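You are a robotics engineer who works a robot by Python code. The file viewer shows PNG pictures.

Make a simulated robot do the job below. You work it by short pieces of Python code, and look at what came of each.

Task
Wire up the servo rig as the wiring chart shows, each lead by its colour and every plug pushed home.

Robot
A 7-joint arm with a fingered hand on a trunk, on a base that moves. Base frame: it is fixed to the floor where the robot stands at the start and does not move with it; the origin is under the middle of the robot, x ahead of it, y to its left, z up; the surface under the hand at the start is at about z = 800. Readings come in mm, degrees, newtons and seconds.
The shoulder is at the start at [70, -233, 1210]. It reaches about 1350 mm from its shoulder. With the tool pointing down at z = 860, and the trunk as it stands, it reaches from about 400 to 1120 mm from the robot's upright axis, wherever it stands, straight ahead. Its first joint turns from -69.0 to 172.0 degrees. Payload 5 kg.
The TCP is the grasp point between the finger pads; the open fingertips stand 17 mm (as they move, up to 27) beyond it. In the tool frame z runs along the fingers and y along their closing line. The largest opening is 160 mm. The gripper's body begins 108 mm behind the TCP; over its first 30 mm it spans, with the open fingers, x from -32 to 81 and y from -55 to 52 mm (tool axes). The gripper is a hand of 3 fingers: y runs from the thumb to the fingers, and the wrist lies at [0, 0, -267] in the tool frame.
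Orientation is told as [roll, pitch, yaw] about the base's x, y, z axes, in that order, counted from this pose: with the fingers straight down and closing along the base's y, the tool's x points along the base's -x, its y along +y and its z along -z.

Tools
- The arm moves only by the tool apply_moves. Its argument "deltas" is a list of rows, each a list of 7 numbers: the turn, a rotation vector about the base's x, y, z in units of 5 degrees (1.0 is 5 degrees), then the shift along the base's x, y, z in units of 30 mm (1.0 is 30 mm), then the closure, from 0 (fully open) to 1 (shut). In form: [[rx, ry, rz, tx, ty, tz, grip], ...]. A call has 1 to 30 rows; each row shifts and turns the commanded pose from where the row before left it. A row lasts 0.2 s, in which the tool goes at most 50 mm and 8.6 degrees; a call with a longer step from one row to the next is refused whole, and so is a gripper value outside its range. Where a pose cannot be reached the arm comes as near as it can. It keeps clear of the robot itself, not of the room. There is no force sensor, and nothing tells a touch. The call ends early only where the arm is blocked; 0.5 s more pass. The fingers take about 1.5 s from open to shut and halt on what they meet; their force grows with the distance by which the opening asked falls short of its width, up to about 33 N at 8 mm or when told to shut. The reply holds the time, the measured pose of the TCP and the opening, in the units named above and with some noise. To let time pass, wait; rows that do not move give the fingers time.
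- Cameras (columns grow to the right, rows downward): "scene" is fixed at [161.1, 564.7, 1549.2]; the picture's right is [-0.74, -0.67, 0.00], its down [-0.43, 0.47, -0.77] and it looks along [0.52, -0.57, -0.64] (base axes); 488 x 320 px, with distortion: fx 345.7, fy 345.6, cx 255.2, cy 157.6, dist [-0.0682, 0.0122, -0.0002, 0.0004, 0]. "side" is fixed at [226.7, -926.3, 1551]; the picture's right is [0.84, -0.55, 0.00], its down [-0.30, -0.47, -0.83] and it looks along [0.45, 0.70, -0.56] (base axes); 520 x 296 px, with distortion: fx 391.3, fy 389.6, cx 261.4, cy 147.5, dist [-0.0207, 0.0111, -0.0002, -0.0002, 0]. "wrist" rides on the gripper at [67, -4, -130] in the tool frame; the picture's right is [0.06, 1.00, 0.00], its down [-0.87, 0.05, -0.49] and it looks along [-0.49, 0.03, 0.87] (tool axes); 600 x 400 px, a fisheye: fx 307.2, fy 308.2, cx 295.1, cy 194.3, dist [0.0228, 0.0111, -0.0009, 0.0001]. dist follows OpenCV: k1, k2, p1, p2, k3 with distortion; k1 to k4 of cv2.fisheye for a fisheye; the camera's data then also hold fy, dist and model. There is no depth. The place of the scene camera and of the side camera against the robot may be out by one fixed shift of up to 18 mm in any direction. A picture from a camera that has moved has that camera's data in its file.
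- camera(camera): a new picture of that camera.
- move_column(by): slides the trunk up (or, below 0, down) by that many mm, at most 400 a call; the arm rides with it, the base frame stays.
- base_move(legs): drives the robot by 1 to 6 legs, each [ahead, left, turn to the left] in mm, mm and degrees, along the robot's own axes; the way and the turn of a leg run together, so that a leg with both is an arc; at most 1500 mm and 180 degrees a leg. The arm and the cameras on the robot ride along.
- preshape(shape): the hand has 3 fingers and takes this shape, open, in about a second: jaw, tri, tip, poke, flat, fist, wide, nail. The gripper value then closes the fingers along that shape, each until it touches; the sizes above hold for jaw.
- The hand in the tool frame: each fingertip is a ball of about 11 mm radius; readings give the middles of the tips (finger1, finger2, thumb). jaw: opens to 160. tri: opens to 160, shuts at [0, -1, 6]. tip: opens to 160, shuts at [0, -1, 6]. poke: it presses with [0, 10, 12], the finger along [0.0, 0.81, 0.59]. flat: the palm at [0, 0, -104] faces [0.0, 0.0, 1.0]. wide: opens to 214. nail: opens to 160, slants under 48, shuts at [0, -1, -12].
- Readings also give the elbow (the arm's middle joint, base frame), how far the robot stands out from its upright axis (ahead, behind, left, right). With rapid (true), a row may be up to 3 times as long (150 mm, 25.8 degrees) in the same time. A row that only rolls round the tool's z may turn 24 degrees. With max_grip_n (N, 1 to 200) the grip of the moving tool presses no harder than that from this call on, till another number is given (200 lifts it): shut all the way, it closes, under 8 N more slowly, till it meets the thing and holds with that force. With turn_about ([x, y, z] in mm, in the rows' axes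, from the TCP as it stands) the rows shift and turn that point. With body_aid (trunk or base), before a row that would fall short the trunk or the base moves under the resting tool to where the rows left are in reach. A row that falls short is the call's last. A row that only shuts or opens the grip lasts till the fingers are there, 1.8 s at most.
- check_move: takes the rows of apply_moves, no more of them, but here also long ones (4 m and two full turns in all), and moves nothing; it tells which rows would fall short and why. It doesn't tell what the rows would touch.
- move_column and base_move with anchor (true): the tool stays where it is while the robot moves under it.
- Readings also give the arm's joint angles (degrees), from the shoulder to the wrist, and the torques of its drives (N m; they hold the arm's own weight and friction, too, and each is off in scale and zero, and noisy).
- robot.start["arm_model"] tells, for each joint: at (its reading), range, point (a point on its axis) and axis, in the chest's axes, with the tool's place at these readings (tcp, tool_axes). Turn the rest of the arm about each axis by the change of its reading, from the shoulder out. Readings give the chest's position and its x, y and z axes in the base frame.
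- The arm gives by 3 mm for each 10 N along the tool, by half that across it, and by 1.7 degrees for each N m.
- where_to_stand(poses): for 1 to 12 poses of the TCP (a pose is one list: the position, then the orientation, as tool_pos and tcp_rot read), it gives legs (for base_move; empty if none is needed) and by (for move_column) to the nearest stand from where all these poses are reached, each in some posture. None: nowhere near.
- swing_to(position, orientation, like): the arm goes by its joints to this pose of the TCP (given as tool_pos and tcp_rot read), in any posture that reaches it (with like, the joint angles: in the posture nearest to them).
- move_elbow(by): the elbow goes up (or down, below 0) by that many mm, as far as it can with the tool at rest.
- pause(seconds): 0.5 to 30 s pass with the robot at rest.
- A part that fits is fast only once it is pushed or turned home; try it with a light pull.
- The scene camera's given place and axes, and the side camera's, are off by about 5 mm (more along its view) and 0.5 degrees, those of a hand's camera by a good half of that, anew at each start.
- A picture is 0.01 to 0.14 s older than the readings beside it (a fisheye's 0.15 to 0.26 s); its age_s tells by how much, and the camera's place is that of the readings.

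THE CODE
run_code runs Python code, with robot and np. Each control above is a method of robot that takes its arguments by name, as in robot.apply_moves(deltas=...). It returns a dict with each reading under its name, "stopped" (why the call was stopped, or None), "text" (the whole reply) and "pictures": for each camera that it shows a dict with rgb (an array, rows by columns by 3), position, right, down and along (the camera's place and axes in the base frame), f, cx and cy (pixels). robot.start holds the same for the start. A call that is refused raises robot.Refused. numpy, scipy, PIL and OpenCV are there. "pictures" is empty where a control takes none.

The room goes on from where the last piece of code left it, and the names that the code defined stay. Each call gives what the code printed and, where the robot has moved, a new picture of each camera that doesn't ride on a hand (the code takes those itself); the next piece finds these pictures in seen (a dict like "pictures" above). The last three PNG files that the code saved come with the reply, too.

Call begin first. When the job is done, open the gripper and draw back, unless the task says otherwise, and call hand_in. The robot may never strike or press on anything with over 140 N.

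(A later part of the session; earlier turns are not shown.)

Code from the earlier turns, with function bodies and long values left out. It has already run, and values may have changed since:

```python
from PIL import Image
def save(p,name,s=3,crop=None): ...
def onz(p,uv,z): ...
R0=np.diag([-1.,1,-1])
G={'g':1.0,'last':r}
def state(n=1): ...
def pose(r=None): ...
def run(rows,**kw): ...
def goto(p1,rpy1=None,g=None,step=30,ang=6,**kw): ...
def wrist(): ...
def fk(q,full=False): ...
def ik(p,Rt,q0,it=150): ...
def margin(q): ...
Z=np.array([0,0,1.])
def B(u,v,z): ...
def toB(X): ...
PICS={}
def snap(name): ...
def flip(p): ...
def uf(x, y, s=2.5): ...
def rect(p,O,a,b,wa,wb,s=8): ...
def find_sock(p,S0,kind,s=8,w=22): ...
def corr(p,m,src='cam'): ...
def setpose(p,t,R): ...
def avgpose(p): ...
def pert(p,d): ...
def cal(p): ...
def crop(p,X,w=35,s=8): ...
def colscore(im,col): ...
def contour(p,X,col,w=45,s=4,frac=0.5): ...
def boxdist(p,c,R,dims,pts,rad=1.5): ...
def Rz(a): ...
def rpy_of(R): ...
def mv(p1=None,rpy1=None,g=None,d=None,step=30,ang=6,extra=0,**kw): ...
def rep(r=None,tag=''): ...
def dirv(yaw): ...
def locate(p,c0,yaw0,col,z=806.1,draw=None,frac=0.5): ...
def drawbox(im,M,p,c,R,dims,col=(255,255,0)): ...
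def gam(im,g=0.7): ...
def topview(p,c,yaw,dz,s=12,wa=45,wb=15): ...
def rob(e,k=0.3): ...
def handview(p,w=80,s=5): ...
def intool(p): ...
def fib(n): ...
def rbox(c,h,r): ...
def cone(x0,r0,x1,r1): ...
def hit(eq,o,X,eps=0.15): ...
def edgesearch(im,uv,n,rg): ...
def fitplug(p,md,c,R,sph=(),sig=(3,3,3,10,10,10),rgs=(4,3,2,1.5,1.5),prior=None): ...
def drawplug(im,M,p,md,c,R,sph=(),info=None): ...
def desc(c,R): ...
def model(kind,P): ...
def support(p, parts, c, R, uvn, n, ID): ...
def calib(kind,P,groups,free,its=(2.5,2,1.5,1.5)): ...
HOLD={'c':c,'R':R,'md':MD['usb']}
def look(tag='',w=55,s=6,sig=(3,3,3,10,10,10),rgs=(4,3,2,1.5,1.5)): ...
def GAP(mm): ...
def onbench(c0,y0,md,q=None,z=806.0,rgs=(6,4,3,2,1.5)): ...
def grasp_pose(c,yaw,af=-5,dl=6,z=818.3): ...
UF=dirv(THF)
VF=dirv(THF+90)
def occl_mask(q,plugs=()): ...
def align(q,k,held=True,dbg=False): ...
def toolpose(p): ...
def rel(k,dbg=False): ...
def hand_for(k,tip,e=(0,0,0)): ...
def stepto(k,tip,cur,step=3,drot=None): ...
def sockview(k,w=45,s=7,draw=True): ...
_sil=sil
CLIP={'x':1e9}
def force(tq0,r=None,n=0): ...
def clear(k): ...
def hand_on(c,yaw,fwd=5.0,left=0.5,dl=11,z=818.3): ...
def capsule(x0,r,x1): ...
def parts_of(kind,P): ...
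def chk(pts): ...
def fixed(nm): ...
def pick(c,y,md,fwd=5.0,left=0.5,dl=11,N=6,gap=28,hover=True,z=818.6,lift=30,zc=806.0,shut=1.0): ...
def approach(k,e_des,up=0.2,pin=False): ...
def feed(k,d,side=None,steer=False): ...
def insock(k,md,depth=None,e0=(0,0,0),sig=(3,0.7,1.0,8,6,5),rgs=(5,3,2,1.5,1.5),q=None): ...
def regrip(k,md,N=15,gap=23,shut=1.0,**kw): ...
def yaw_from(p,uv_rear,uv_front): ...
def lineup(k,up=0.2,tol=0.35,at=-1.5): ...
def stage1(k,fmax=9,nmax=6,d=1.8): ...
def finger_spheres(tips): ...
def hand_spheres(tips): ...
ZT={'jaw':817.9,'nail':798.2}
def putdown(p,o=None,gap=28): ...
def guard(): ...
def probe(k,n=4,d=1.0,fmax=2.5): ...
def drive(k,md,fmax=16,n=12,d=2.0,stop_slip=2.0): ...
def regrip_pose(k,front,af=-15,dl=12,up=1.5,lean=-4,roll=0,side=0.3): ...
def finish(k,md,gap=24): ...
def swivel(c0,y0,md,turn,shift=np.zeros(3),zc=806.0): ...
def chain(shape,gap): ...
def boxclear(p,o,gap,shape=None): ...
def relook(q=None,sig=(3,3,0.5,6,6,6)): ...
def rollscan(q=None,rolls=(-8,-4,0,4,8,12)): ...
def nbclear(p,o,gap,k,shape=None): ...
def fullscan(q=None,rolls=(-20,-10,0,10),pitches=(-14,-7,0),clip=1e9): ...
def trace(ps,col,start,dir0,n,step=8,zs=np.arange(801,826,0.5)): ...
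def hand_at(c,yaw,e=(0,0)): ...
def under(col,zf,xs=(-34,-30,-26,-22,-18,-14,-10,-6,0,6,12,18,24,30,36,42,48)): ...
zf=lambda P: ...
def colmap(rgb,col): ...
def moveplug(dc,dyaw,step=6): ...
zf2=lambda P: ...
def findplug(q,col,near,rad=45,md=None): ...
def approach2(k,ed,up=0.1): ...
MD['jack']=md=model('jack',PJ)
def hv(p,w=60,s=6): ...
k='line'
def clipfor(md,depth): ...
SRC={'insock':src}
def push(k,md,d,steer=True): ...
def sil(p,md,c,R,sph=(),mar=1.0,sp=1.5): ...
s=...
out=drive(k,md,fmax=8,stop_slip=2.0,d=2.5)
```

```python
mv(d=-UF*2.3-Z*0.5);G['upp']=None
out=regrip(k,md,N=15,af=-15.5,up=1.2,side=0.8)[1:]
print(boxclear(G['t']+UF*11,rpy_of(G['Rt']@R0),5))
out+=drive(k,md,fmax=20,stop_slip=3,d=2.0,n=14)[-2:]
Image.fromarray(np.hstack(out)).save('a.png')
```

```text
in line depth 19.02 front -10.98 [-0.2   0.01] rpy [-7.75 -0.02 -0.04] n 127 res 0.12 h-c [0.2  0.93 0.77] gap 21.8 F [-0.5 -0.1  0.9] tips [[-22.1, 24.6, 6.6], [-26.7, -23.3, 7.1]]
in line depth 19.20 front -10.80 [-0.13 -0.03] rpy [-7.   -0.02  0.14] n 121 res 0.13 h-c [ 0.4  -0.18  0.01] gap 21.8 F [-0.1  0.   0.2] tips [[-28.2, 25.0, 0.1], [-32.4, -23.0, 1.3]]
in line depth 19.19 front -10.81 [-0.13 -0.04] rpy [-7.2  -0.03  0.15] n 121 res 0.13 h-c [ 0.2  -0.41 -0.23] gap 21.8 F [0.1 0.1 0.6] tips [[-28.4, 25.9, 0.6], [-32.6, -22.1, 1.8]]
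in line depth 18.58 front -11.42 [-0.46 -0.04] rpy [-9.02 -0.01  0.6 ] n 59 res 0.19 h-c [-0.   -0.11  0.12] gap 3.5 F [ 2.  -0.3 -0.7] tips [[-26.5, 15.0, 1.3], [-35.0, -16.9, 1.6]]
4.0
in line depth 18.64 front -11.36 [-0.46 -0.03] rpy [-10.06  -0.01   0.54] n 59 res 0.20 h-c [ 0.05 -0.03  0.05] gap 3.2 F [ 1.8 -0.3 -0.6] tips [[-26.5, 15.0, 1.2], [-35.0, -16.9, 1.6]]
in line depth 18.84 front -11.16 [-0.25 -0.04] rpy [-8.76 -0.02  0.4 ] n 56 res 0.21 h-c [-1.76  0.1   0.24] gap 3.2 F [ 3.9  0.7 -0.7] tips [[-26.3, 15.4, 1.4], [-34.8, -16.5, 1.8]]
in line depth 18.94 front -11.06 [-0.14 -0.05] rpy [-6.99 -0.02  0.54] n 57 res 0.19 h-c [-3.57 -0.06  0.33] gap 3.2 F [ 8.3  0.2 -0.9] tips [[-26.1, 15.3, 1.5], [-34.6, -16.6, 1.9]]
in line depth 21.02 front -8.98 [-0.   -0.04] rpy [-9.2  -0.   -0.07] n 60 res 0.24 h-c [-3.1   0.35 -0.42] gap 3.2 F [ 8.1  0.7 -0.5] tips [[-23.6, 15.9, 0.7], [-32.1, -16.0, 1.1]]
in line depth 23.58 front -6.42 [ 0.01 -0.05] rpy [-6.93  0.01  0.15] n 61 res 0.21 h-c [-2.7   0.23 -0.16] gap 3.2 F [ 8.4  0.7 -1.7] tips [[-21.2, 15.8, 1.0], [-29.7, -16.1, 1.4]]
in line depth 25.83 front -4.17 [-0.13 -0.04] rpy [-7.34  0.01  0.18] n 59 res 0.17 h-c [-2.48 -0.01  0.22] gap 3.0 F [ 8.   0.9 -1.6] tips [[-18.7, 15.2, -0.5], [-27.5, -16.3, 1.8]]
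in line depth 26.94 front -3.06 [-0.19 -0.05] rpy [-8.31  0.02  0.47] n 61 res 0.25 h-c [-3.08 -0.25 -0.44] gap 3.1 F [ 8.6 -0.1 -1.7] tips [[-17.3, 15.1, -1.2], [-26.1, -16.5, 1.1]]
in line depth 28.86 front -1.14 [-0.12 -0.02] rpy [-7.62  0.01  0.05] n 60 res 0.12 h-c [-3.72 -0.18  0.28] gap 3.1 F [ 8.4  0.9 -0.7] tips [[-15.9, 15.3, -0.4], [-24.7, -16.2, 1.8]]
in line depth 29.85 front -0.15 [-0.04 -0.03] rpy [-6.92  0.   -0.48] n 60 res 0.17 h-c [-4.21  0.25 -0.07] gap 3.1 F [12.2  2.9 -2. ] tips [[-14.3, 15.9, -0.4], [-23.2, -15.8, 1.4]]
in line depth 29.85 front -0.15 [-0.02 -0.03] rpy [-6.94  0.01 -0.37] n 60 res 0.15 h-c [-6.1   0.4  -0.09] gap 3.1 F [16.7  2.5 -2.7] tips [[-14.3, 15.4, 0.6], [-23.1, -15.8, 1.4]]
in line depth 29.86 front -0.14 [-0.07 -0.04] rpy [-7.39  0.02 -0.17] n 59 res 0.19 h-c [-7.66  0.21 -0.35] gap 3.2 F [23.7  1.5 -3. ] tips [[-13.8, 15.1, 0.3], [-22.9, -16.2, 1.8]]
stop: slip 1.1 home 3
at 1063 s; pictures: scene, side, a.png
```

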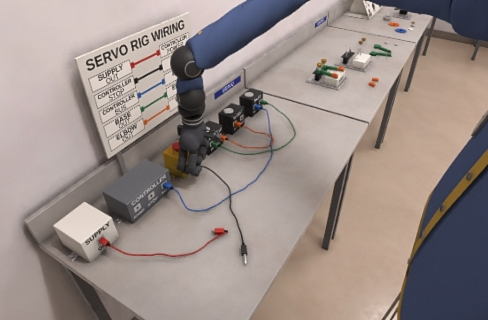

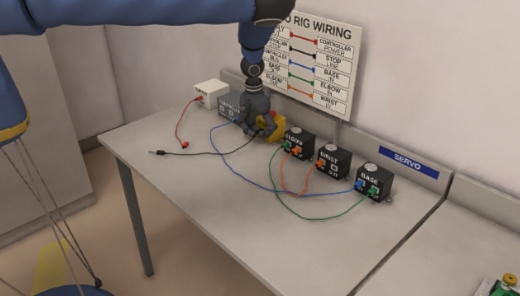

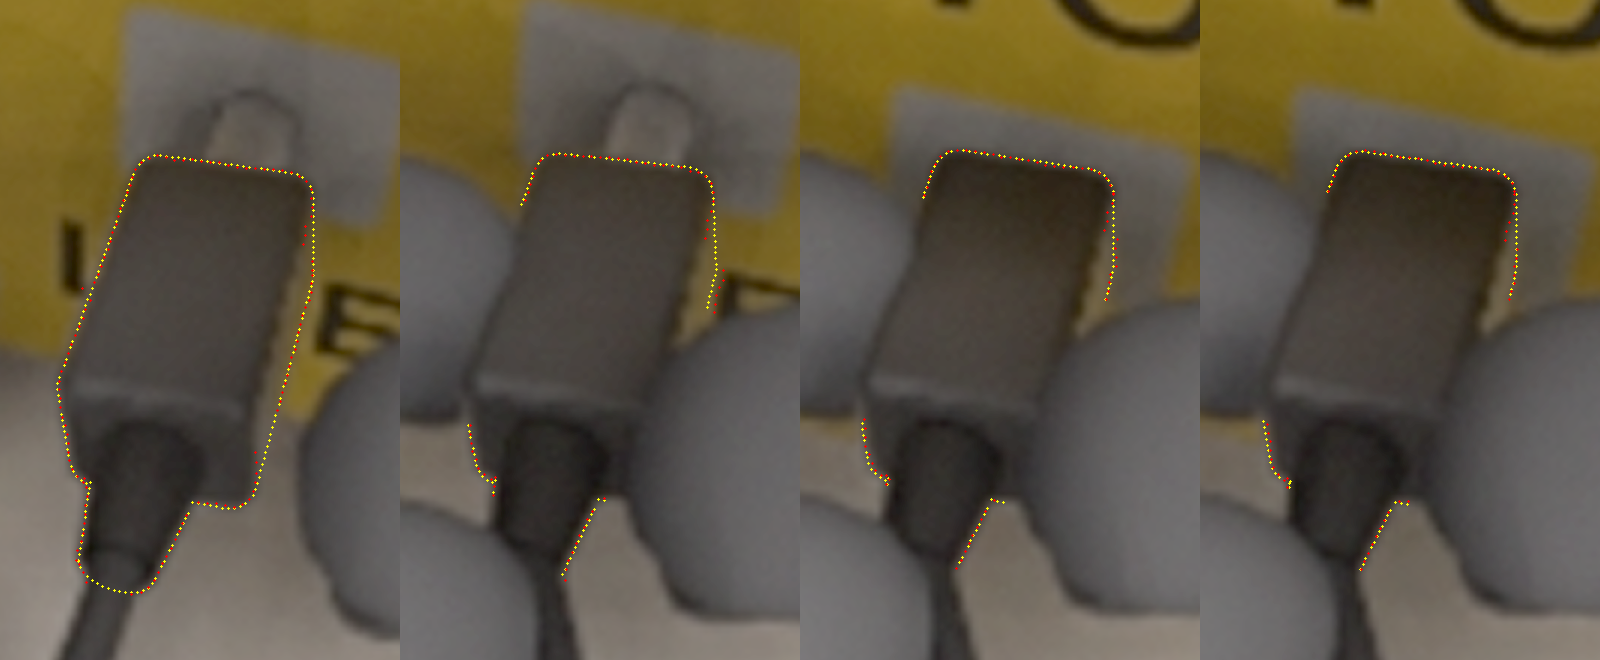

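```python
out=finish(k,md)
Image.fromarray(np.hstack(out)).save('a.png')
mv(B(700,-60,930),[0,0,40],GAP(100),ang=8)
mv(B(590,50,930),[0,0,90],ang=8)
q=snap('ov5');save(flip(q),'b.png',2.5);print(G['last']['joint angles'])
```

```text
in line depth 29.83 front -0.17 [-0.04 -0.04] rpy [-6.63  0.03 -0.15] n 61 res 0.17 h-c [-3.23  0.3  -0.27] gap 3.4 F [ 8.3  0.8 -0.6] tips [[-14.0, 16.0, -0.3], [-23.5, -16.1, 1.8]]
in line depth 29.94 front -0.06 [-0.11 -0.04] rpy [-7.14  0.03 -0.3 ] n 62 res 0.13 h-c [-0.33  0.32  0.02] gap 3.2 F [1.8 0.8 0.8] tips [[-14.3, 16.0, 0.0], [-23.8, -16.1, 2.1]]
in line depth 29.87 front -0.13 [-0.08 -0.04] rpy [-6.62  0.03 -0.32] n 64 res 0.19 h-c [ 0.7   0.5  -0.06] gap 3.2 F [ 0.7  2.6 -1.2] tips [[-14.4, 16.2, -0.1], [-23.9, -15.9, 2.0]]
in line depth 29.93 front -0.07 [-0.01 -0.03] rpy [-7.2   0.01 -0.58] n 63 res 0.18 h-c [1.21 0.67 0.34] gap 3.1 F [-2.5  1.9  0.8] tips [[-14.8, 16.4, 0.3], [-24.3, -15.7, 2.4]]
in line depth 29.89 front -0.11 [ 0.06 -0.04] rpy [-5.94 -0.04 -0.9 ] n 109 res 0.16 h-c [0.31 0.95 0.52] gap 24.5 F [ 0.3  0.3 -0.3] tips [[-18.7, 28.4, 1.5], [-22.9, -21.4, 2.4]]
in line depth 30.00 front -0.00 [ 0.04 -0.03] rpy [-5.21  0.03 -1.02] n 87 res 0.14 h-c [ 0.24  1.52 -0.04] gap 24.5 F [-0.1  0.3 -1. ] tips [[-24.8, 29.0, 30.9], [-29.4, -19.8, 31.9]]
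[96.3, 28.0, -115.2, 125.9, -68.7, -8.8, 16.3]
at 1076 s; pictures: scene, side, a.png, b.png
```

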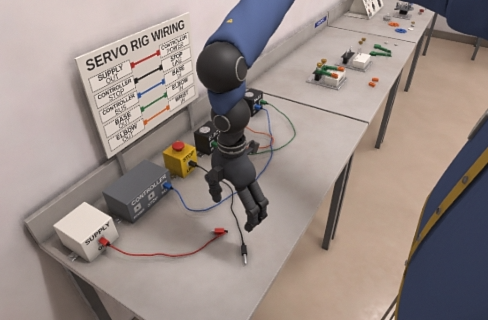

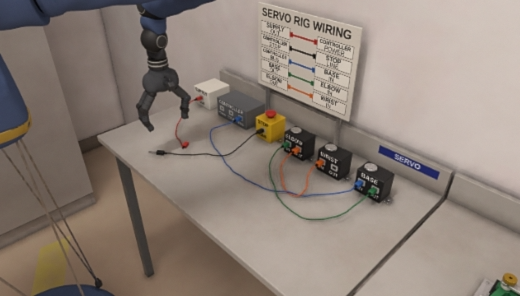

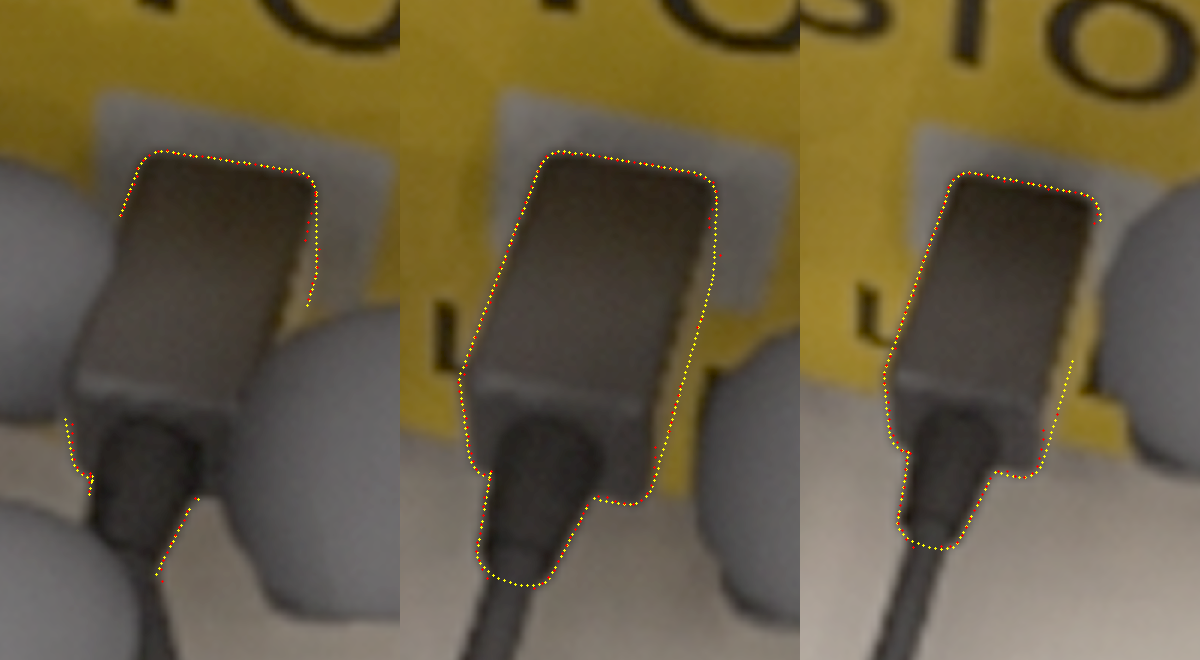

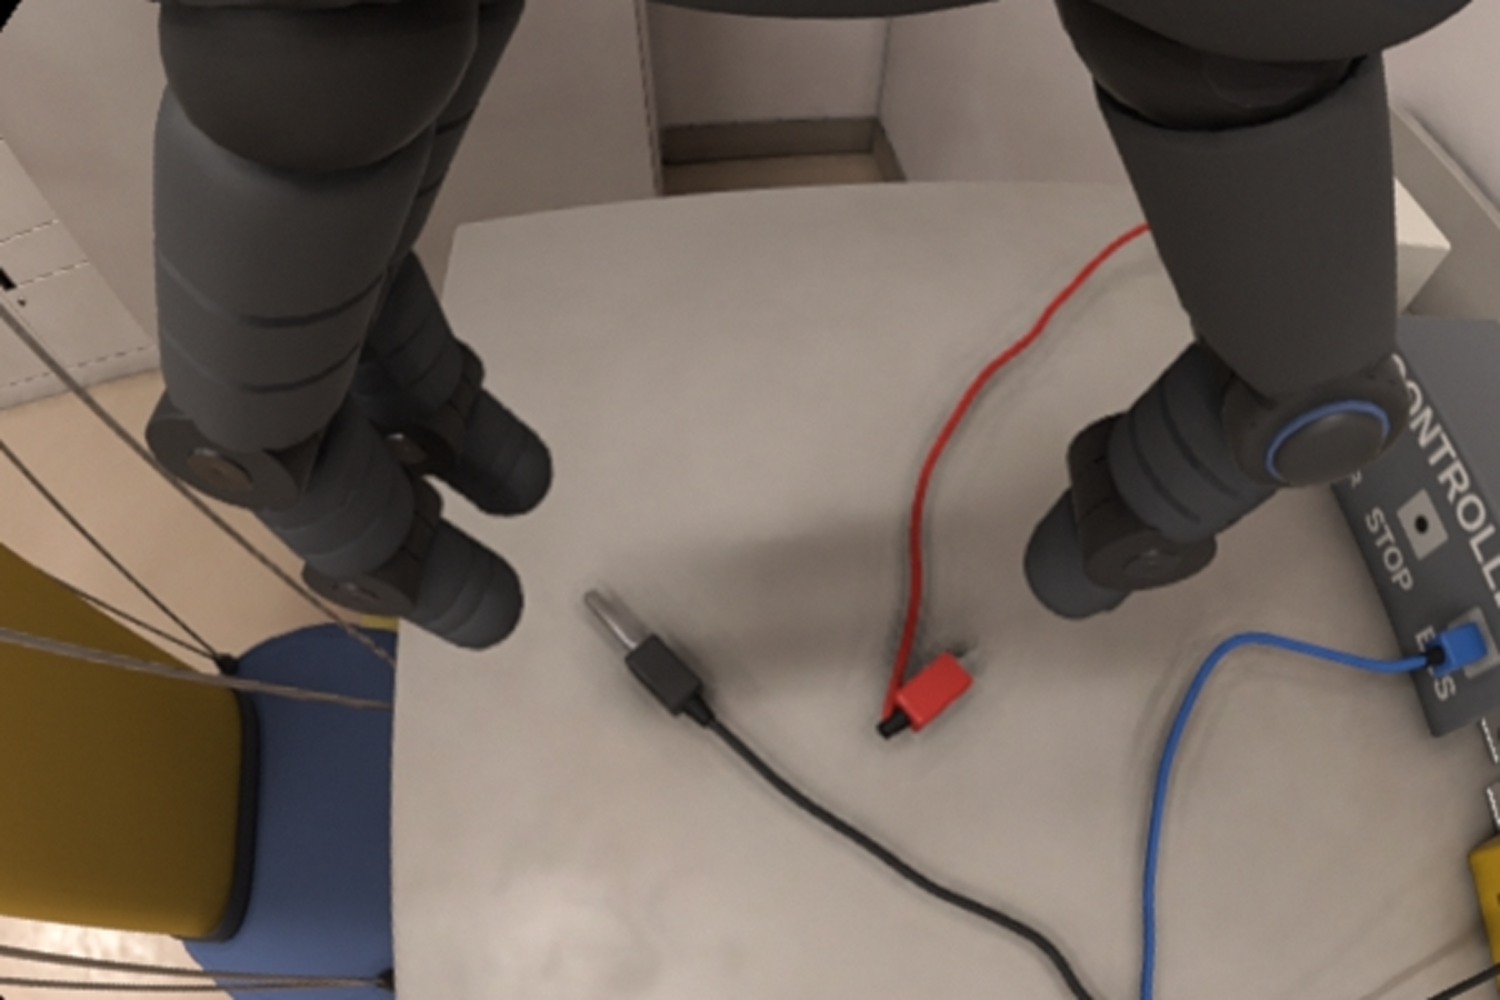

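```python
p=cal(PICS['ov5']);c0=onz(p,[uf(664,675)],807)[0];y0=yaw_from(p,uf(708,722),uf(592,596));c0[2]=805.8;print(toB(c0),y0)
r=robot.preshape(shape='jaw');G['last']=r;G['g']=0;G['shape']='jaw'
gp,go=hand_on(c0,y0,11.5,-1.5,15,ZT['jaw'])
ok=chk([(gp+[0,0,30],go),(gp,go),(B(600,20,840),[0,0,100]),(B(690,30,845),[0,0,55]),(B(770,60,853),[0,0,26]),(B(846,63,853),[0,-3,26])])
if ok:
    mv(gp+[0,0,60],go,GAP(30),ang=8);mv(gp+[0,0,25],go,GAP(25),ang=8);CLIP['x']=1e9
    c,y,im=onbench(c0,y0,md,z=805.8);HOLD['gap0']=None
    out=pick(c,y,md,fwd=11.5,left=-1.7,dl=15,N=8,z=816.8,gap=24,lift=0,shut=GAP(5.0),hover=False,zc=805.8)
    mv(d=[0,0,7],step=4);out.append(look('up',sig=(2,2,0.3,8,8,8)))
    robot.pause(seconds=2);out.append(look('up',sig=(2,2,0.3,8,8,8)))
    Image.fromarray(np.hstack(out)).save('a.png')
```

```text
[556.48  66.95 805.8 ] 137.30158147948652
every row is in reach
bench plug [557.23  66.78 805.75] [  0.39  -0.08 138.17] n 154 res 0.17
bench plug [557.11  66.82 805.77] [  0.36  -0.12 138.11] n 154 res 0.16
bench plug [556.95  67.06 805.8 ] [ -0.47  -0.02 138.21] n 161 res 0.18
bench plug [557.25  67.09 805.75] [ -0.6    0.4  138.42] n 165 res 0.2
before closing fwd,left,up [ 10.6   -1.03 -11.75] rpy [  0.1    0.3  -14.77] z 817.4
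closed t 1086.0 fwd,left,up [ 11.85  -0.95 -11.8 ] rpy [ -1.93   0.36 -12.65] n 107 res 0.13 gap 8.0 [[15.0, 13.5, 6.3], [-14.8, 14.6, 5.8], [-0.5, -15.4, 5.4]]
up t 1087.8 fwd,left,up [ 11.95  -1.01 -11.97] rpy [ -4.93   0.11 -12.45] n 106 res 0.17 gap 7.6 [[15.0, 13.5, 6.3], [-14.3, 14.9, 7.0], [0.0, -15.5, 3.7]]
up t 1090.3 fwd,left,up [ 11.98  -1.02 -12.06] rpy [ -5.19   0.11 -12.41] n 106 res 0.18 gap 7.6 [[15.0, 13.5, 6.3], [-14.3, 14.9, 7.0], [0.0, -15.5, 3.7]]
at 1090 s; pictures: scene, side, a.png
```

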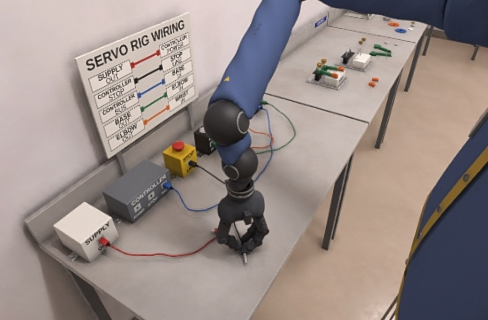

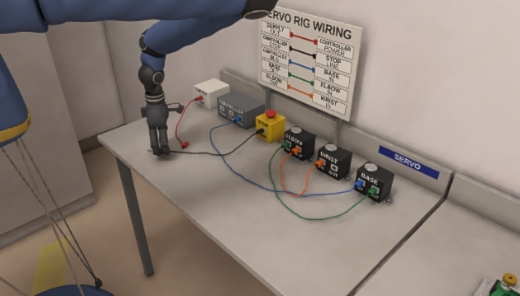

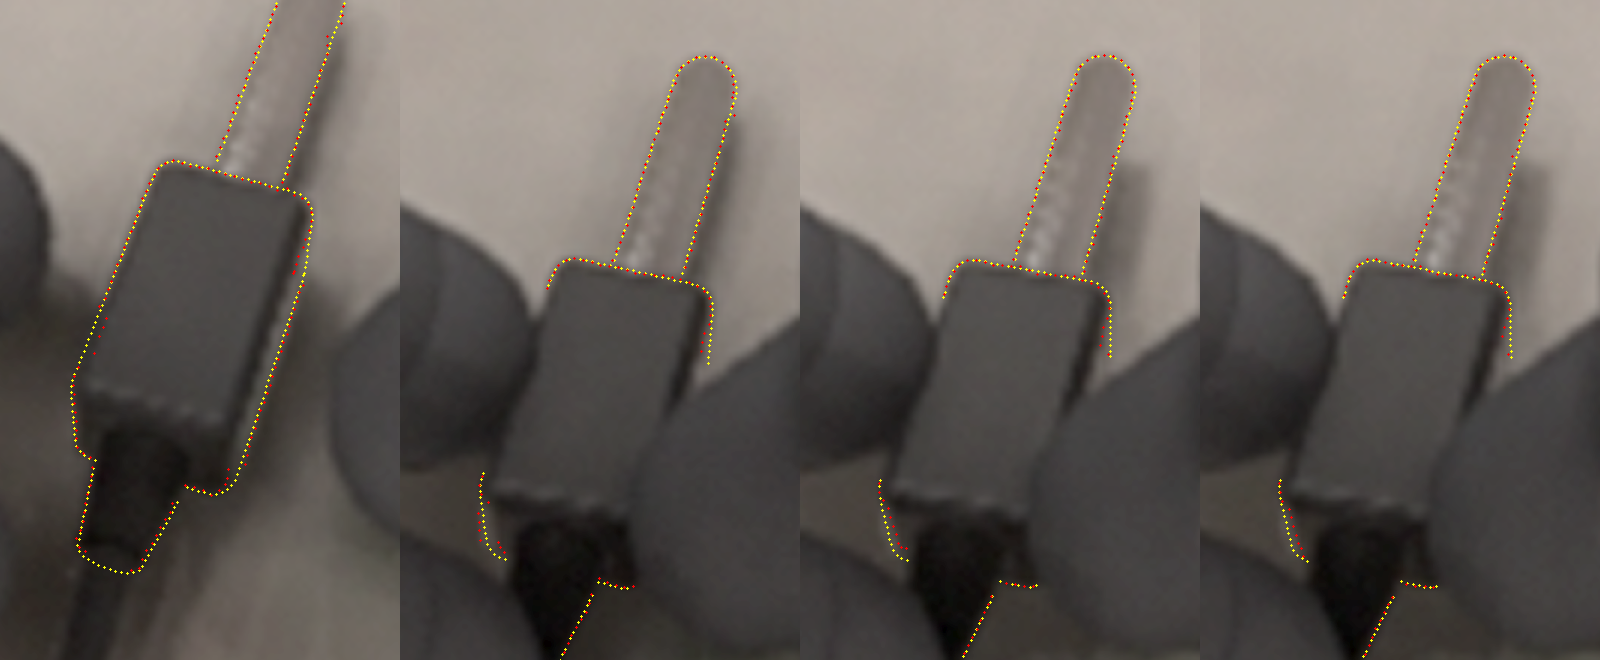

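```python
HOLD['gap0']=G['last']['finger_gap'];out=[]
for p_,o_ in [(B(580,35,842),[0,0,120]),(B(635,10,846),[0,0,80]),(B(700,30,850),[0,0,45]),(B(755,60,854),[0,0,24])]:
    mv(p_,o_,step=15,ang=7);out.append(look(sig=(1.5,1.5,0.25,4,4,4)));guard()
Image.fromarray(np.hstack(out)).save('a.png');save(flip(G['q']),'c.png',2)
for dep in (0,19,30):
    t,o=hand_for('cstop',[dep,0,0],[-2,-0.3,0]);print(dep,toB(t),o,boxclear(t,o,8),nbclear(t,o,8,'bus'))
```

```text
t 1092.9 fwd,left,up [ 11.98  -1.01 -12.28] rpy [ -4.88  -0.14 -12.39] n 107 res 0.25 gap 7.6 [[15.0, 13.5, 6.3], [-14.3, 14.9, 7.0], [0.0, -15.5, 3.7]]
 t 1095.0 fwd,left,up [ 12.08  -1.1  -12.52] rpy [ -7.67  -0.32 -12.42] n 105 res 0.26 gap 7.6 [[15.0, 13.5, 6.3], [-14.3, 14.9, 7.0], [0.0, -15.5, 3.7]]
 t 1096.8 fwd,left,up [ 12.21  -1.03 -12.69] rpy [ -6.18  -1.07 -12.44] n 101 res 0.13 gap 7.6 [[15.0, 13.5, 6.3], [-14.3, 14.9, 7.0], [0.0, -15.5, 3.7]]
 t 1098.8 fwd,left,up [ 12.32  -1.02 -12.82] rpy [ -5.62  -0.66 -12.29] n 94 res 0.14 gap 7.6 [[15.0, 13.5, 6.3], [-14.3, 14.9, 7.0], [0.0, -15.5, 3.7]]
0 [817.06  62.87 854.05] [ 3.62 -0.42 23.43] 29.0 (np.float64(21.5), np.float64(17.8))
19 [836.06  62.83 854.05] [ 3.62 -0.42 23.43] 10.7 (np.float64(12.2), np.float64(16.7))
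30 [847.06  62.8  854.05] [ 3.62 -0.42 23.43] 0.3 (np.float64(11.3), np.float64(16.7))
at 1099 s; pictures: scene, side, a.png, c.png
```

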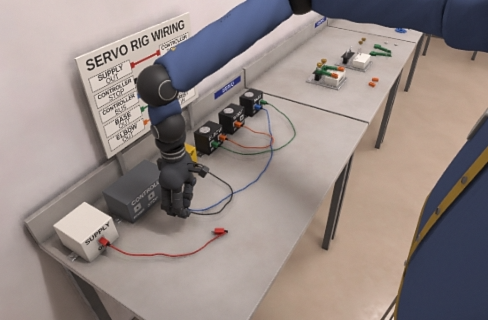

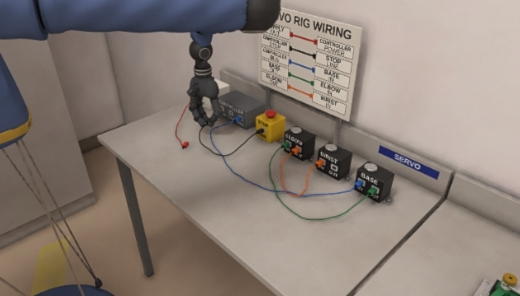

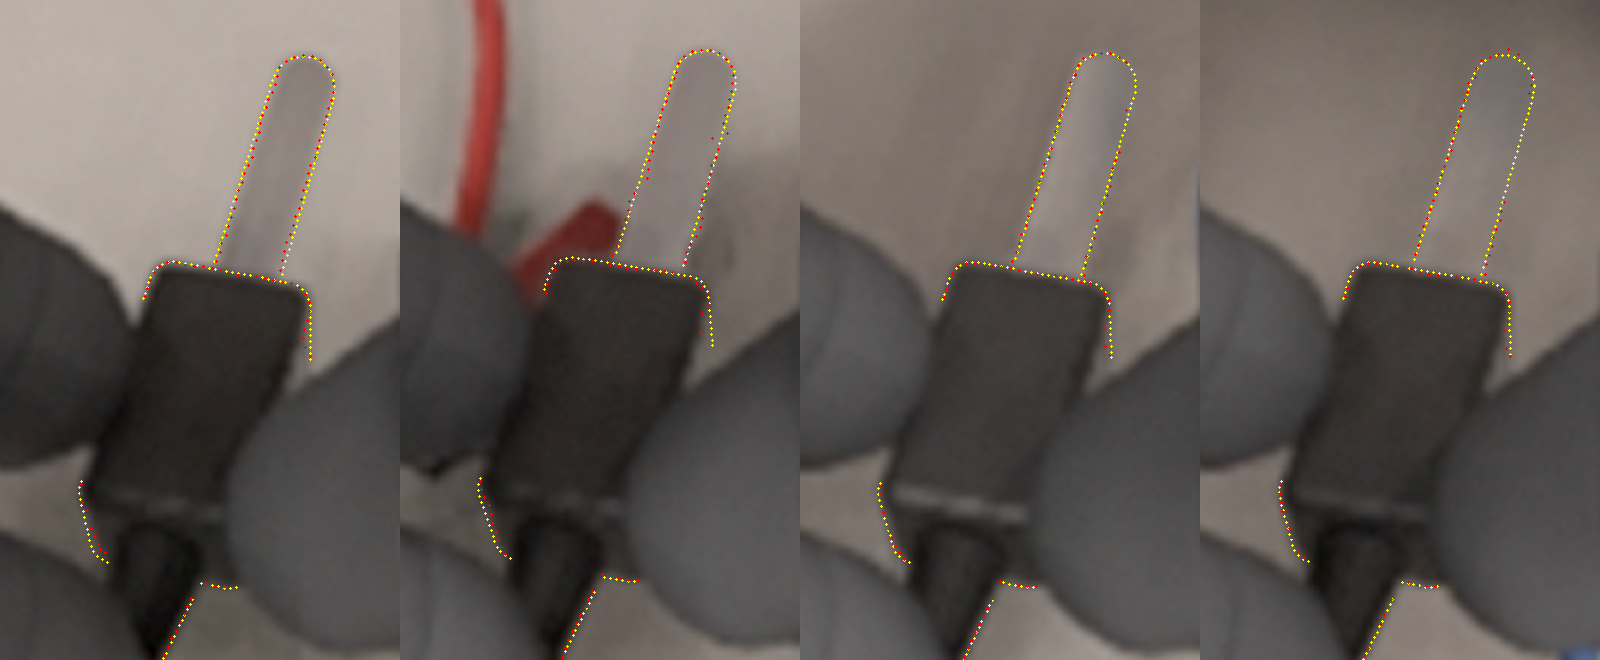

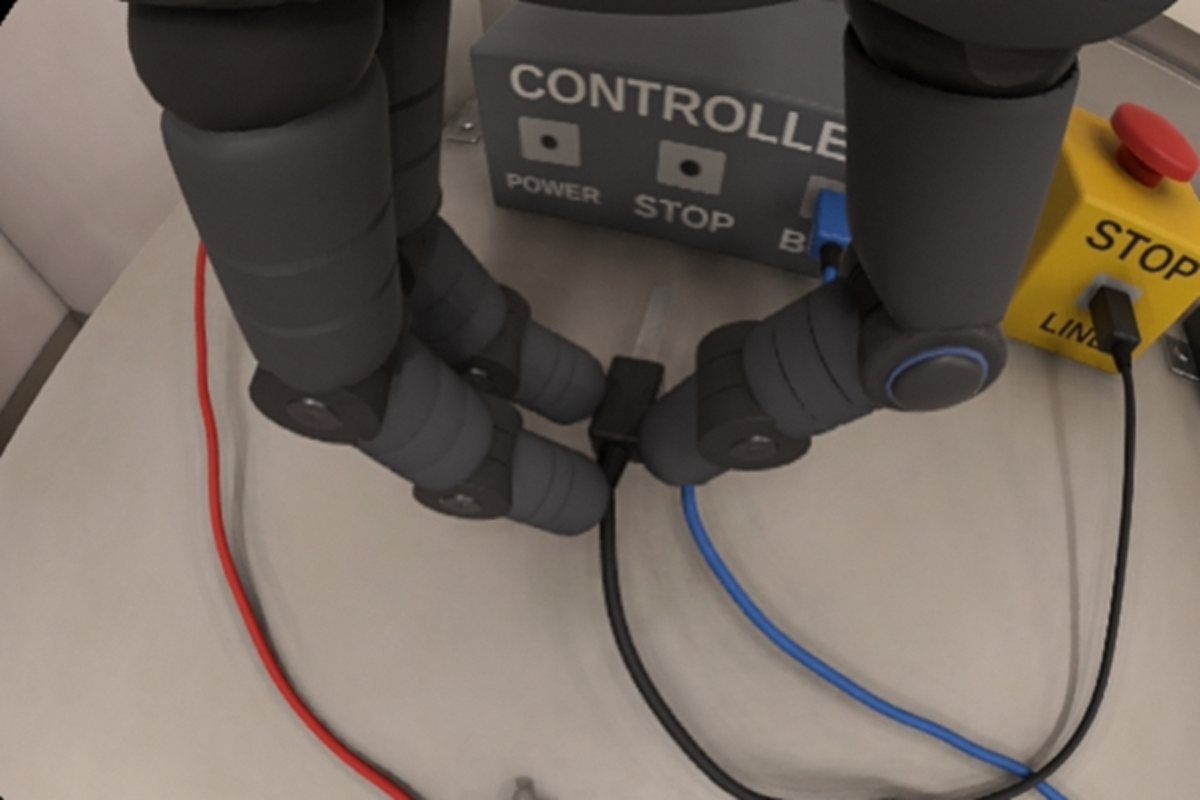

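```python
k='cstop';ed=[-2,-0.3,0];G['upp']=-12.2
def lookj(clip=1e9):
    CLIP['x']=clip;c=R0@HOLD['c'];d=G['upp']-c[2];c=c+np.array([-0.55*d,0,d]);HOLD['c']=R0@c
    return look(sig=(1,1,0.08,3,2,2),rgs=(2.5,2,1.5,1.5))
out=[]
t,o=hand_for(k,[-30,0,0.5],ed);mv(t,o,step=12,ang=5);out.append(lookj()[:630]);guard()
t,o=hand_for(k,[-12,0,0],ed);mv(t,o,step=8,ang=4);out.append(lookj()[:630]);tip,e=rel(k);guard()
G['H0']=(HOLD['c'].copy(),HOLD['R'].copy());tq=[]
for at in (-3,-1):
    stepto(k,[at,0,0],tip,step=5);G['q']=snap('t');tip,e=rel(k);out.append(sockview(k));guard();tq.append(G['last']['joint torques'])
G['tq0']=np.mean(tq,0);G['tip']=tip;G['e']=e
Image.fromarray(np.hstack(out)).save('a.png')
```

```text
t 1100.5 fwd,left,up [ 11.96  -1.02 -12.22] rpy [ -5.84  -0.82 -12.41] n 109 res 0.15 gap 7.6 [[15.0, 13.5, 6.3], [-14.3, 14.9, 7.0], [0.0, -15.5, 3.7]]
 t 1101.9 fwd,left,up [ 11.92  -1.03 -12.22] rpy [ -6.05  -0.61 -12.33] n 106 res 0.2 gap 7.6 [[15.0, 13.5, 6.3], [-14.3, 14.9, 7.0], [0.0, -15.5, 3.7]]
   tip(fwd,left,up) [-11.72  -0.51  -0.16] rpy [-2.52 -0.45  0.22] | hand-cmd [ 0.25 -0.62 -0.33] al [-0.59  0.06 -0.02] 0.13 51612 tq [48.07, 3.51, 20.61, -1.91, 1.07, 0.45, -0.74]
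   tip(fwd,left,up) [-2.65 -0.06  0.07] rpy [-2.51 -0.44  0.25] | hand-cmd [ 0.6  -0.7  -0.26] al [-0.13  0.09 -0.34] 0.14 43136 tq [49.54, 4.03, 20.71, -1.26, 0.96, 0.4, -0.81]
   tip(fwd,left,up) [-1.48 -0.55  0.42] rpy [-2.56 -0.43  0.24] | hand-cmd [ 0.12 -1.23  0.18] al [-0.19 -0.46  0.52] 0.15 41991 tq [48.69, 3.46, 21.1, -2.05, 1.02, 0.47, -0.69]
at 1104 s; pictures: scene, side, a.png
```

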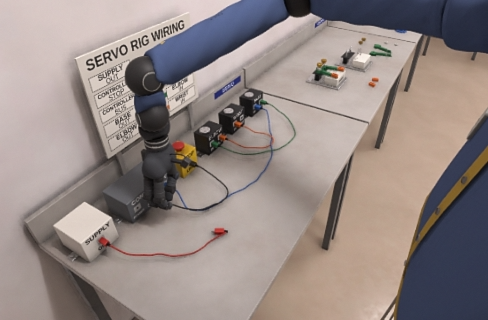

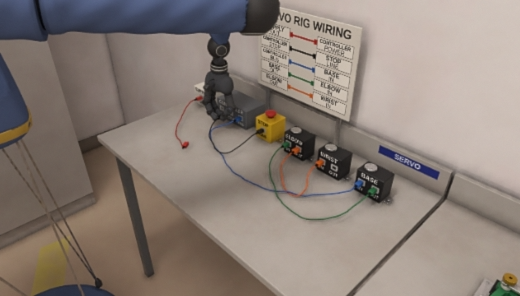

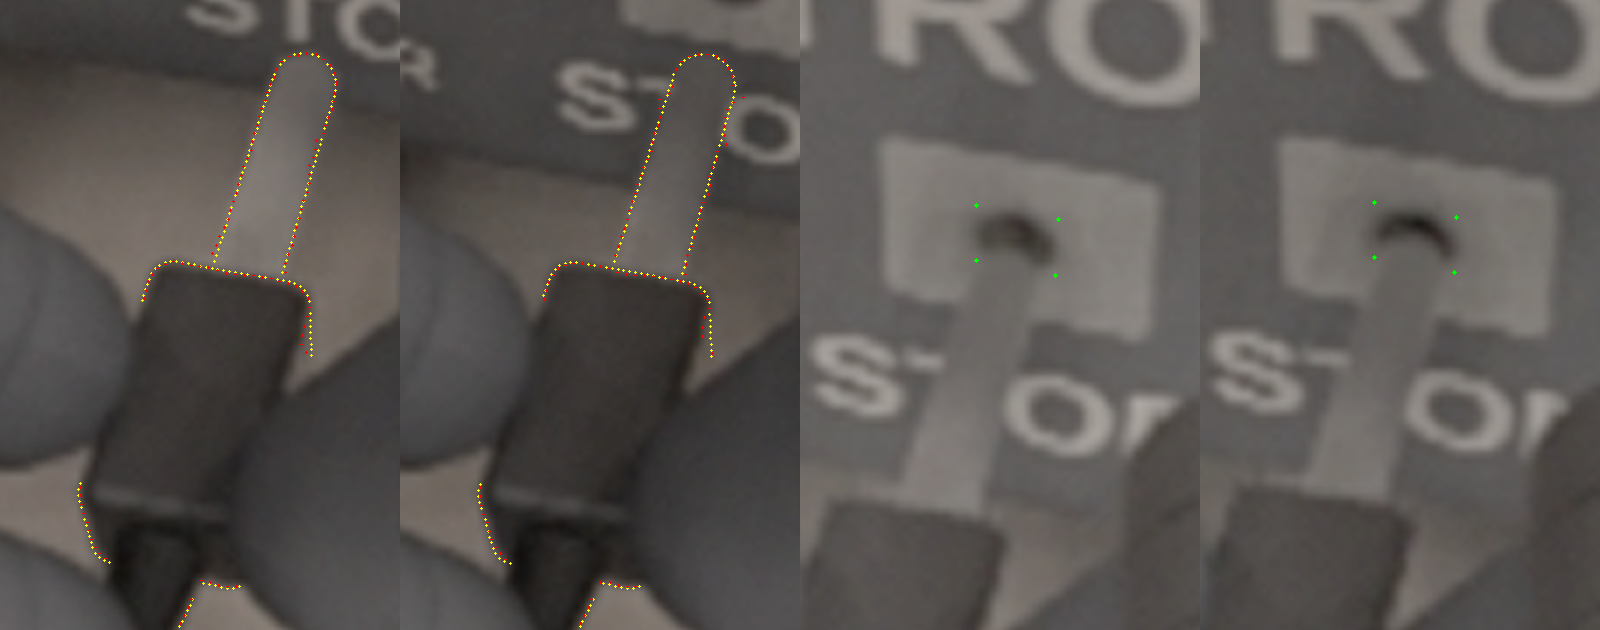

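```python
def feedj(d):
    tip=G['tip'];side=np.clip(-tip[1:]*0.5,-0.5,0.5)
    mv(d=UF*d+VF*side[0]+Z*side[1],step=2.5);G['q']=snap('t');HOLD['c'],HOLD['R']=G['H0'][0].copy(),G['H0'][1].copy();tip,e=rel(k);G['tip']=tip;G['e']=e;G['F']=force(G['tq0']);print('  F',G['F'],G['last']['finger_gap']);return sockview(k)
out=[]
for d in (2,2,3,3,3,3,2.5):
    out.append(feedj(d));guard()
    if G['F'][0]>3.5: break
G['depth']=G['tip'][0];im=insock(k,md,G['depth'],(-2.5,0,0));print(*desc(HOLD['c'],HOLD['R']))
Image.fromarray(np.hstack(out[:2]+out[-1:]+[im[:630]])).save('a.png')
```

```text
tip(fwd,left,up) [ 0.75  0.21 -0.23] rpy [-2.49 -0.44  0.28] | hand-cmd [ 0.35 -0.8  -0.29] al [ 0.13 -0.56 -0.5 ] 0.15 39190 tq [49.51, 4.31, 21.04, -1.66, 0.9, 0.44, -0.81]
  F [-0.1  -0.29  0.65] 7.6
   tip(fwd,left,up) [ 2.8  -0.22 -0.16] rpy [-2.52 -0.44  0.24] | hand-cmd [ 0.4  -1.08 -0.32] al [-0.43  0.44 -0.15] 0.15 35742 tq [49.5, 3.67, 19.62, -1.4, 0.97, 0.58, -0.89]
  F [-0.45  0.1  -0.38] 7.7
   tip(fwd,left,up) [ 5.16  0.48 -0.02] rpy [-2.49 -0.48  0.26] | hand-cmd [-0.25 -0.51 -0.3 ] al [ 0.22 -0.19 -0.66] 0.15 32952 tq [49.88, 4.23, 20.68, -2.32, 0.98, 0.5, -0.79]
  F [-0.08 -0.09  0.59] 7.7
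   tip(fwd,left,up) [ 8.45 -0.1  -0.4 ] rpy [-2.53 -0.49  0.22] | hand-cmd [ 0.03 -0.8  -0.7 ] al [0.4  0.38 0.71] 0.17 30288 tq [50.16, 5.02, 19.77, -2.17, 0.77, 0.47, -0.84]
  F [-0.22 -0.71  0.47] 7.7
   tip(fwd,left,up) [11.24 -0.04 -0.58] rpy [-2.52 -0.38  0.25] | hand-cmd [-0.15 -0.83 -0.98] al [ 0.29  0.24 -0.7 ] 0.16 26526 tq [51.15, 3.59, 21.9, -3.95, 1.5, -0.14, -0.79]
  F [2.62 0.22 0.63] 8.0
   tip(fwd,left,up) [15.16  0.08 -0.14] rpy [-2.48 -0.37  0.33] | hand-cmd [ 0.78 -0.81 -0.81] al [-0.59  0.27 -0.6 ] 0.17 20647 tq [51.67, 5.16, 21.58, -3.23, 1.55, 0.0, -0.91]
  F [2.28 0.33 1.13] 8.1
   tip(fwd,left,up) [16.58  1.03 -0.26] rpy [-2.5  -0.4   0.37] | hand-cmd [-0.31  0.14 -1.04] al [ 0.19  0.54 -0.33] 0.17 20256 tq [51.12, 3.98, 21.23, -2.92, 1.66, -0.11, -0.72]
  F [ 2.65  0.62 -0.01] 8.0
in cstop depth 16.17 front -13.83 [-0.1  -0.03] rpy [-11.59  -1.25  -0.83] n 59 res 0.20 h-c [-0.28  0.19 -1.06] gap 8.0 F [2.6 0.6 0.7] tips [[-27.4, 17.9, 5.9], [-34.7, -16.4, 6.9]]
fwd,left,up [ 11.38  -1.44 -12.22] rpy [-15.12  -1.53 -13.48]
at 1118 s; pictures: scene, side, a.png
```

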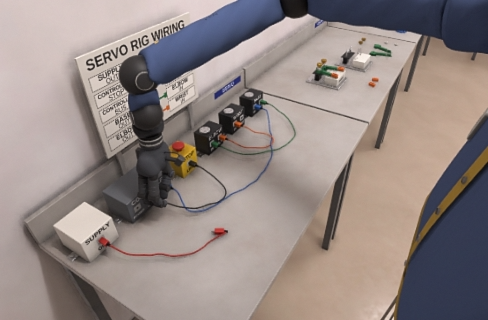

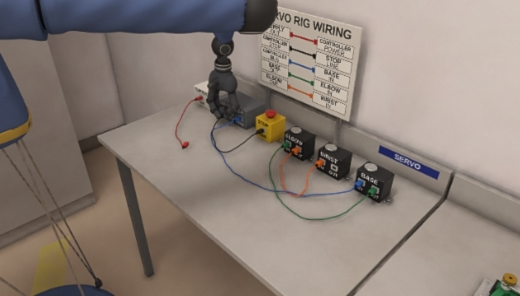

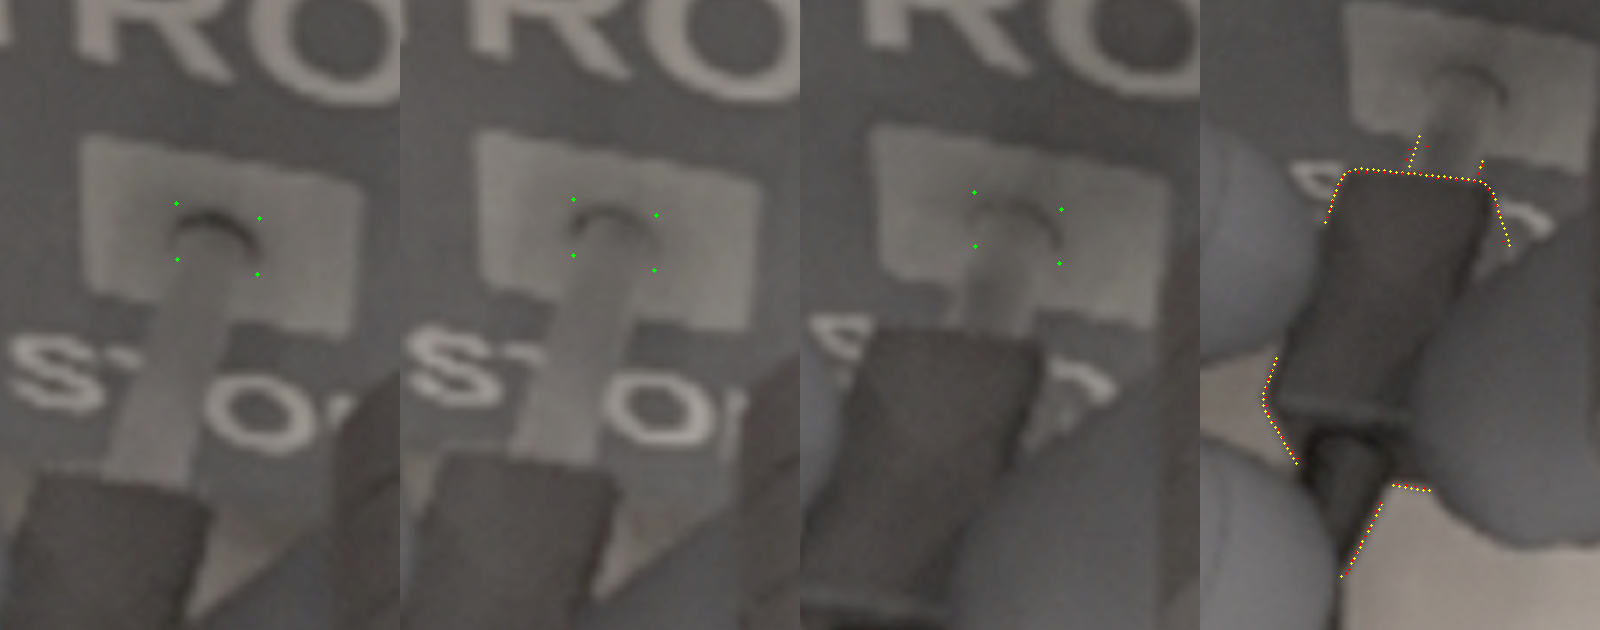

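```python
t,o=regrip_pose(k,0,af=-15.5,up=1.2,side=0.8);print(boxclear(t,o,6),nbclear(t,o,6,'bus'),nbclear(t,o,22,'bus'))
mv(d=-UF*0.8);G['upp']=None
out=regrip(k,md,N=15,gap=22,af=-15.5,up=1.0,side=0.8)[1:]
out+=drive(k,md,fmax=20,stop_slip=3,d=2.0,n=14)[-2:]
Image.fromarray(np.hstack(out)).save('a.png')
```

```text
3.3 (np.float64(11.4), np.float64(16.3)) (np.float64(5.3), np.float64(10.4))
in cstop depth 16.22 front -13.78 [-0.17 -0.06] rpy [-8.05 -0.06  0.6 ] n 115 res 0.14 h-c [ 1.6  -0.69 -0.37] gap 21.5 F [-0.3  0.  -0.7] tips [[-27.1, 23.2, 6.6], [-31.3, -25.3, 5.6]]
in cstop depth 16.38 front -13.62 [-0.24 -0.02] rpy [-7.43 -0.06  0.4 ] n 104 res 0.20 h-c [ 0.94 -0.53  0.  ] gap 21.6 F [-0.  -0.6 -0.4] tips [[-30.9, 24.7, -0.3], [-36.8, -23.1, 2.7]]
in cstop depth 16.31 front -13.69 [-0.22 -0.03] rpy [-7.06 -0.07  0.43] n 110 res 0.20 h-c [ 0.52 -0.24 -0.05] gap 21.6 F [-0.1 -0.7 -0.2] tips [[-30.5, 24.8, -0.7], [-36.4, -22.9, 2.2]]
in cstop depth 16.37 front -13.63 [-0.19 -0.04] rpy [-7.54 -0.01  1.13] n 65 res 0.25 h-c [ 0.46 -0.44 -0.19] gap 5.2 F [ 0.8  0.8 -0.2] tips [[-28.7, 16.1, 0.8], [-38.0, -17.0, 1.0]]
in cstop depth 16.32 front -13.68 [-0.15 -0.04] rpy [-7.89 -0.02  1.1 ] n 63 res 0.26 h-c [ 0.45 -0.4  -0.16] gap 5.2 F [ 0.9  0.7 -0.7] tips [[-28.7, 16.2, 0.9], [-38.0, -16.9, 1.0]]
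in cstop depth 16.31 front -13.69 [-0.22 -0.04] rpy [-9.55 -0.03  0.77] n 61 res 0.28 h-c [-1.14 -0.53 -0.59] gap 5.2 F [ 3.9  1.  -0.8] tips [[-28.3, 16.4, 0.4], [-37.6, -16.7, 0.6]]
in cstop depth 17.33 front -12.67 [-0.24 -0.04] rpy [-8.69 -0.03  0.  ] n 60 res 0.23 h-c [-1.98 -0.3  -0.62] gap 5.2 F [ 6.2  1.4 -1.6] tips [[-27.8, 16.3, 1.0], [-36.5, -16.2, 0.6]]
in cstop depth 17.76 front -12.24 [-0.32 -0.03] rpy [-7.72 -0.03 -0.04] n 59 res 0.24 h-c [-3.24 -0.58 -0.81] gap 5.3 F [11.3  1.3 -1.9] tips [[-27.1, 16.0, 0.8], [-35.7, -16.4, 0.3]]
in cstop depth 19.03 front -10.97 [-0.19 -0.03] rpy [-7.58 -0.02  0.13] n 58 res 0.23 h-c [-3.9  -0.56 -0.78] gap 5.3 F [13.   1.3 -4.2] tips [[-25.7, 16.0, 0.9], [-34.4, -16.4, 0.4]]
in cstop depth 22.40 front -7.60 [-0.25 -0.03] rpy [-9.48 -0.01 -0.67] n 58 res 0.17 h-c [-2.73 -0.21 -0.41] gap 5.2 F [ 9.9  1.7 -0.8] tips [[-22.5, 16.4, 1.2], [-31.2, -16.0, 0.8]]
in cstop depth 23.84 front -6.16 [-0.11 -0.03] rpy [-7.79 -0.01 -0.15] n 58 res 0.17 h-c [-3.3  -0.23 -0.53] gap 5.3 F [12.8  2.  -3.8] tips [[-21.1, 16.2, 1.1], [-29.7, -16.3, 0.7]]
in cstop depth 25.56 front -4.44 [-0.25 -0.04] rpy [-6.7   0.01  0.17] n 56 res 0.17 h-c [-3.33 -0.53 -0.69] gap 5.3 F [12.8  1.3 -2.4] tips [[-18.3, 15.8, -0.1], [-27.8, -16.7, 0.5]]
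in cstop depth 27.27 front -2.73 [-0.18 -0.03] rpy [-7.8   0.01 -0.12] n 55 res 0.21 h-c [-3.79 -0.34 -0.57] gap 5.3 F [12.7  1.8 -3.8] tips [[-17.1, 16.1, 1.0], [-26.2, -16.4, 0.6]]
in cstop depth 29.29 front -0.71 [-0.16 -0.03] rpy [-6.97  0.02  0.18] n 58 res 0.19 h-c [-3.66 -0.44 -0.69] gap 5.3 F [12.3  1.2 -2.8] tips [[-15.0, 15.9, 0.9], [-24.1, -16.5, 0.5]]
in cstop depth 29.39 front -0.61 [-0.15 -0.03] rpy [-5.74  0.02  0.04] n 56 res 0.19 h-c [-5.35 -0.41 -0.76] gap 5.3 F [18.3  2.9 -2.6] tips [[-14.7, 16.0, 0.8], [-23.8, -16.5, 0.4]]
in cstop depth 29.49 front -0.51 [-0.09 -0.02] rpy [-6.18  0.   -0.03] n 58 res 0.14 h-c [-7.14 -0.3  -0.62] gap 5.3 F [21.6  4.1 -3.2] tips [[-14.5, 16.1, 0.9], [-23.6, -16.3, 0.6]]
stop: slip 1.3 home 0
at 1138 s; pictures: scene, side, a.png
```

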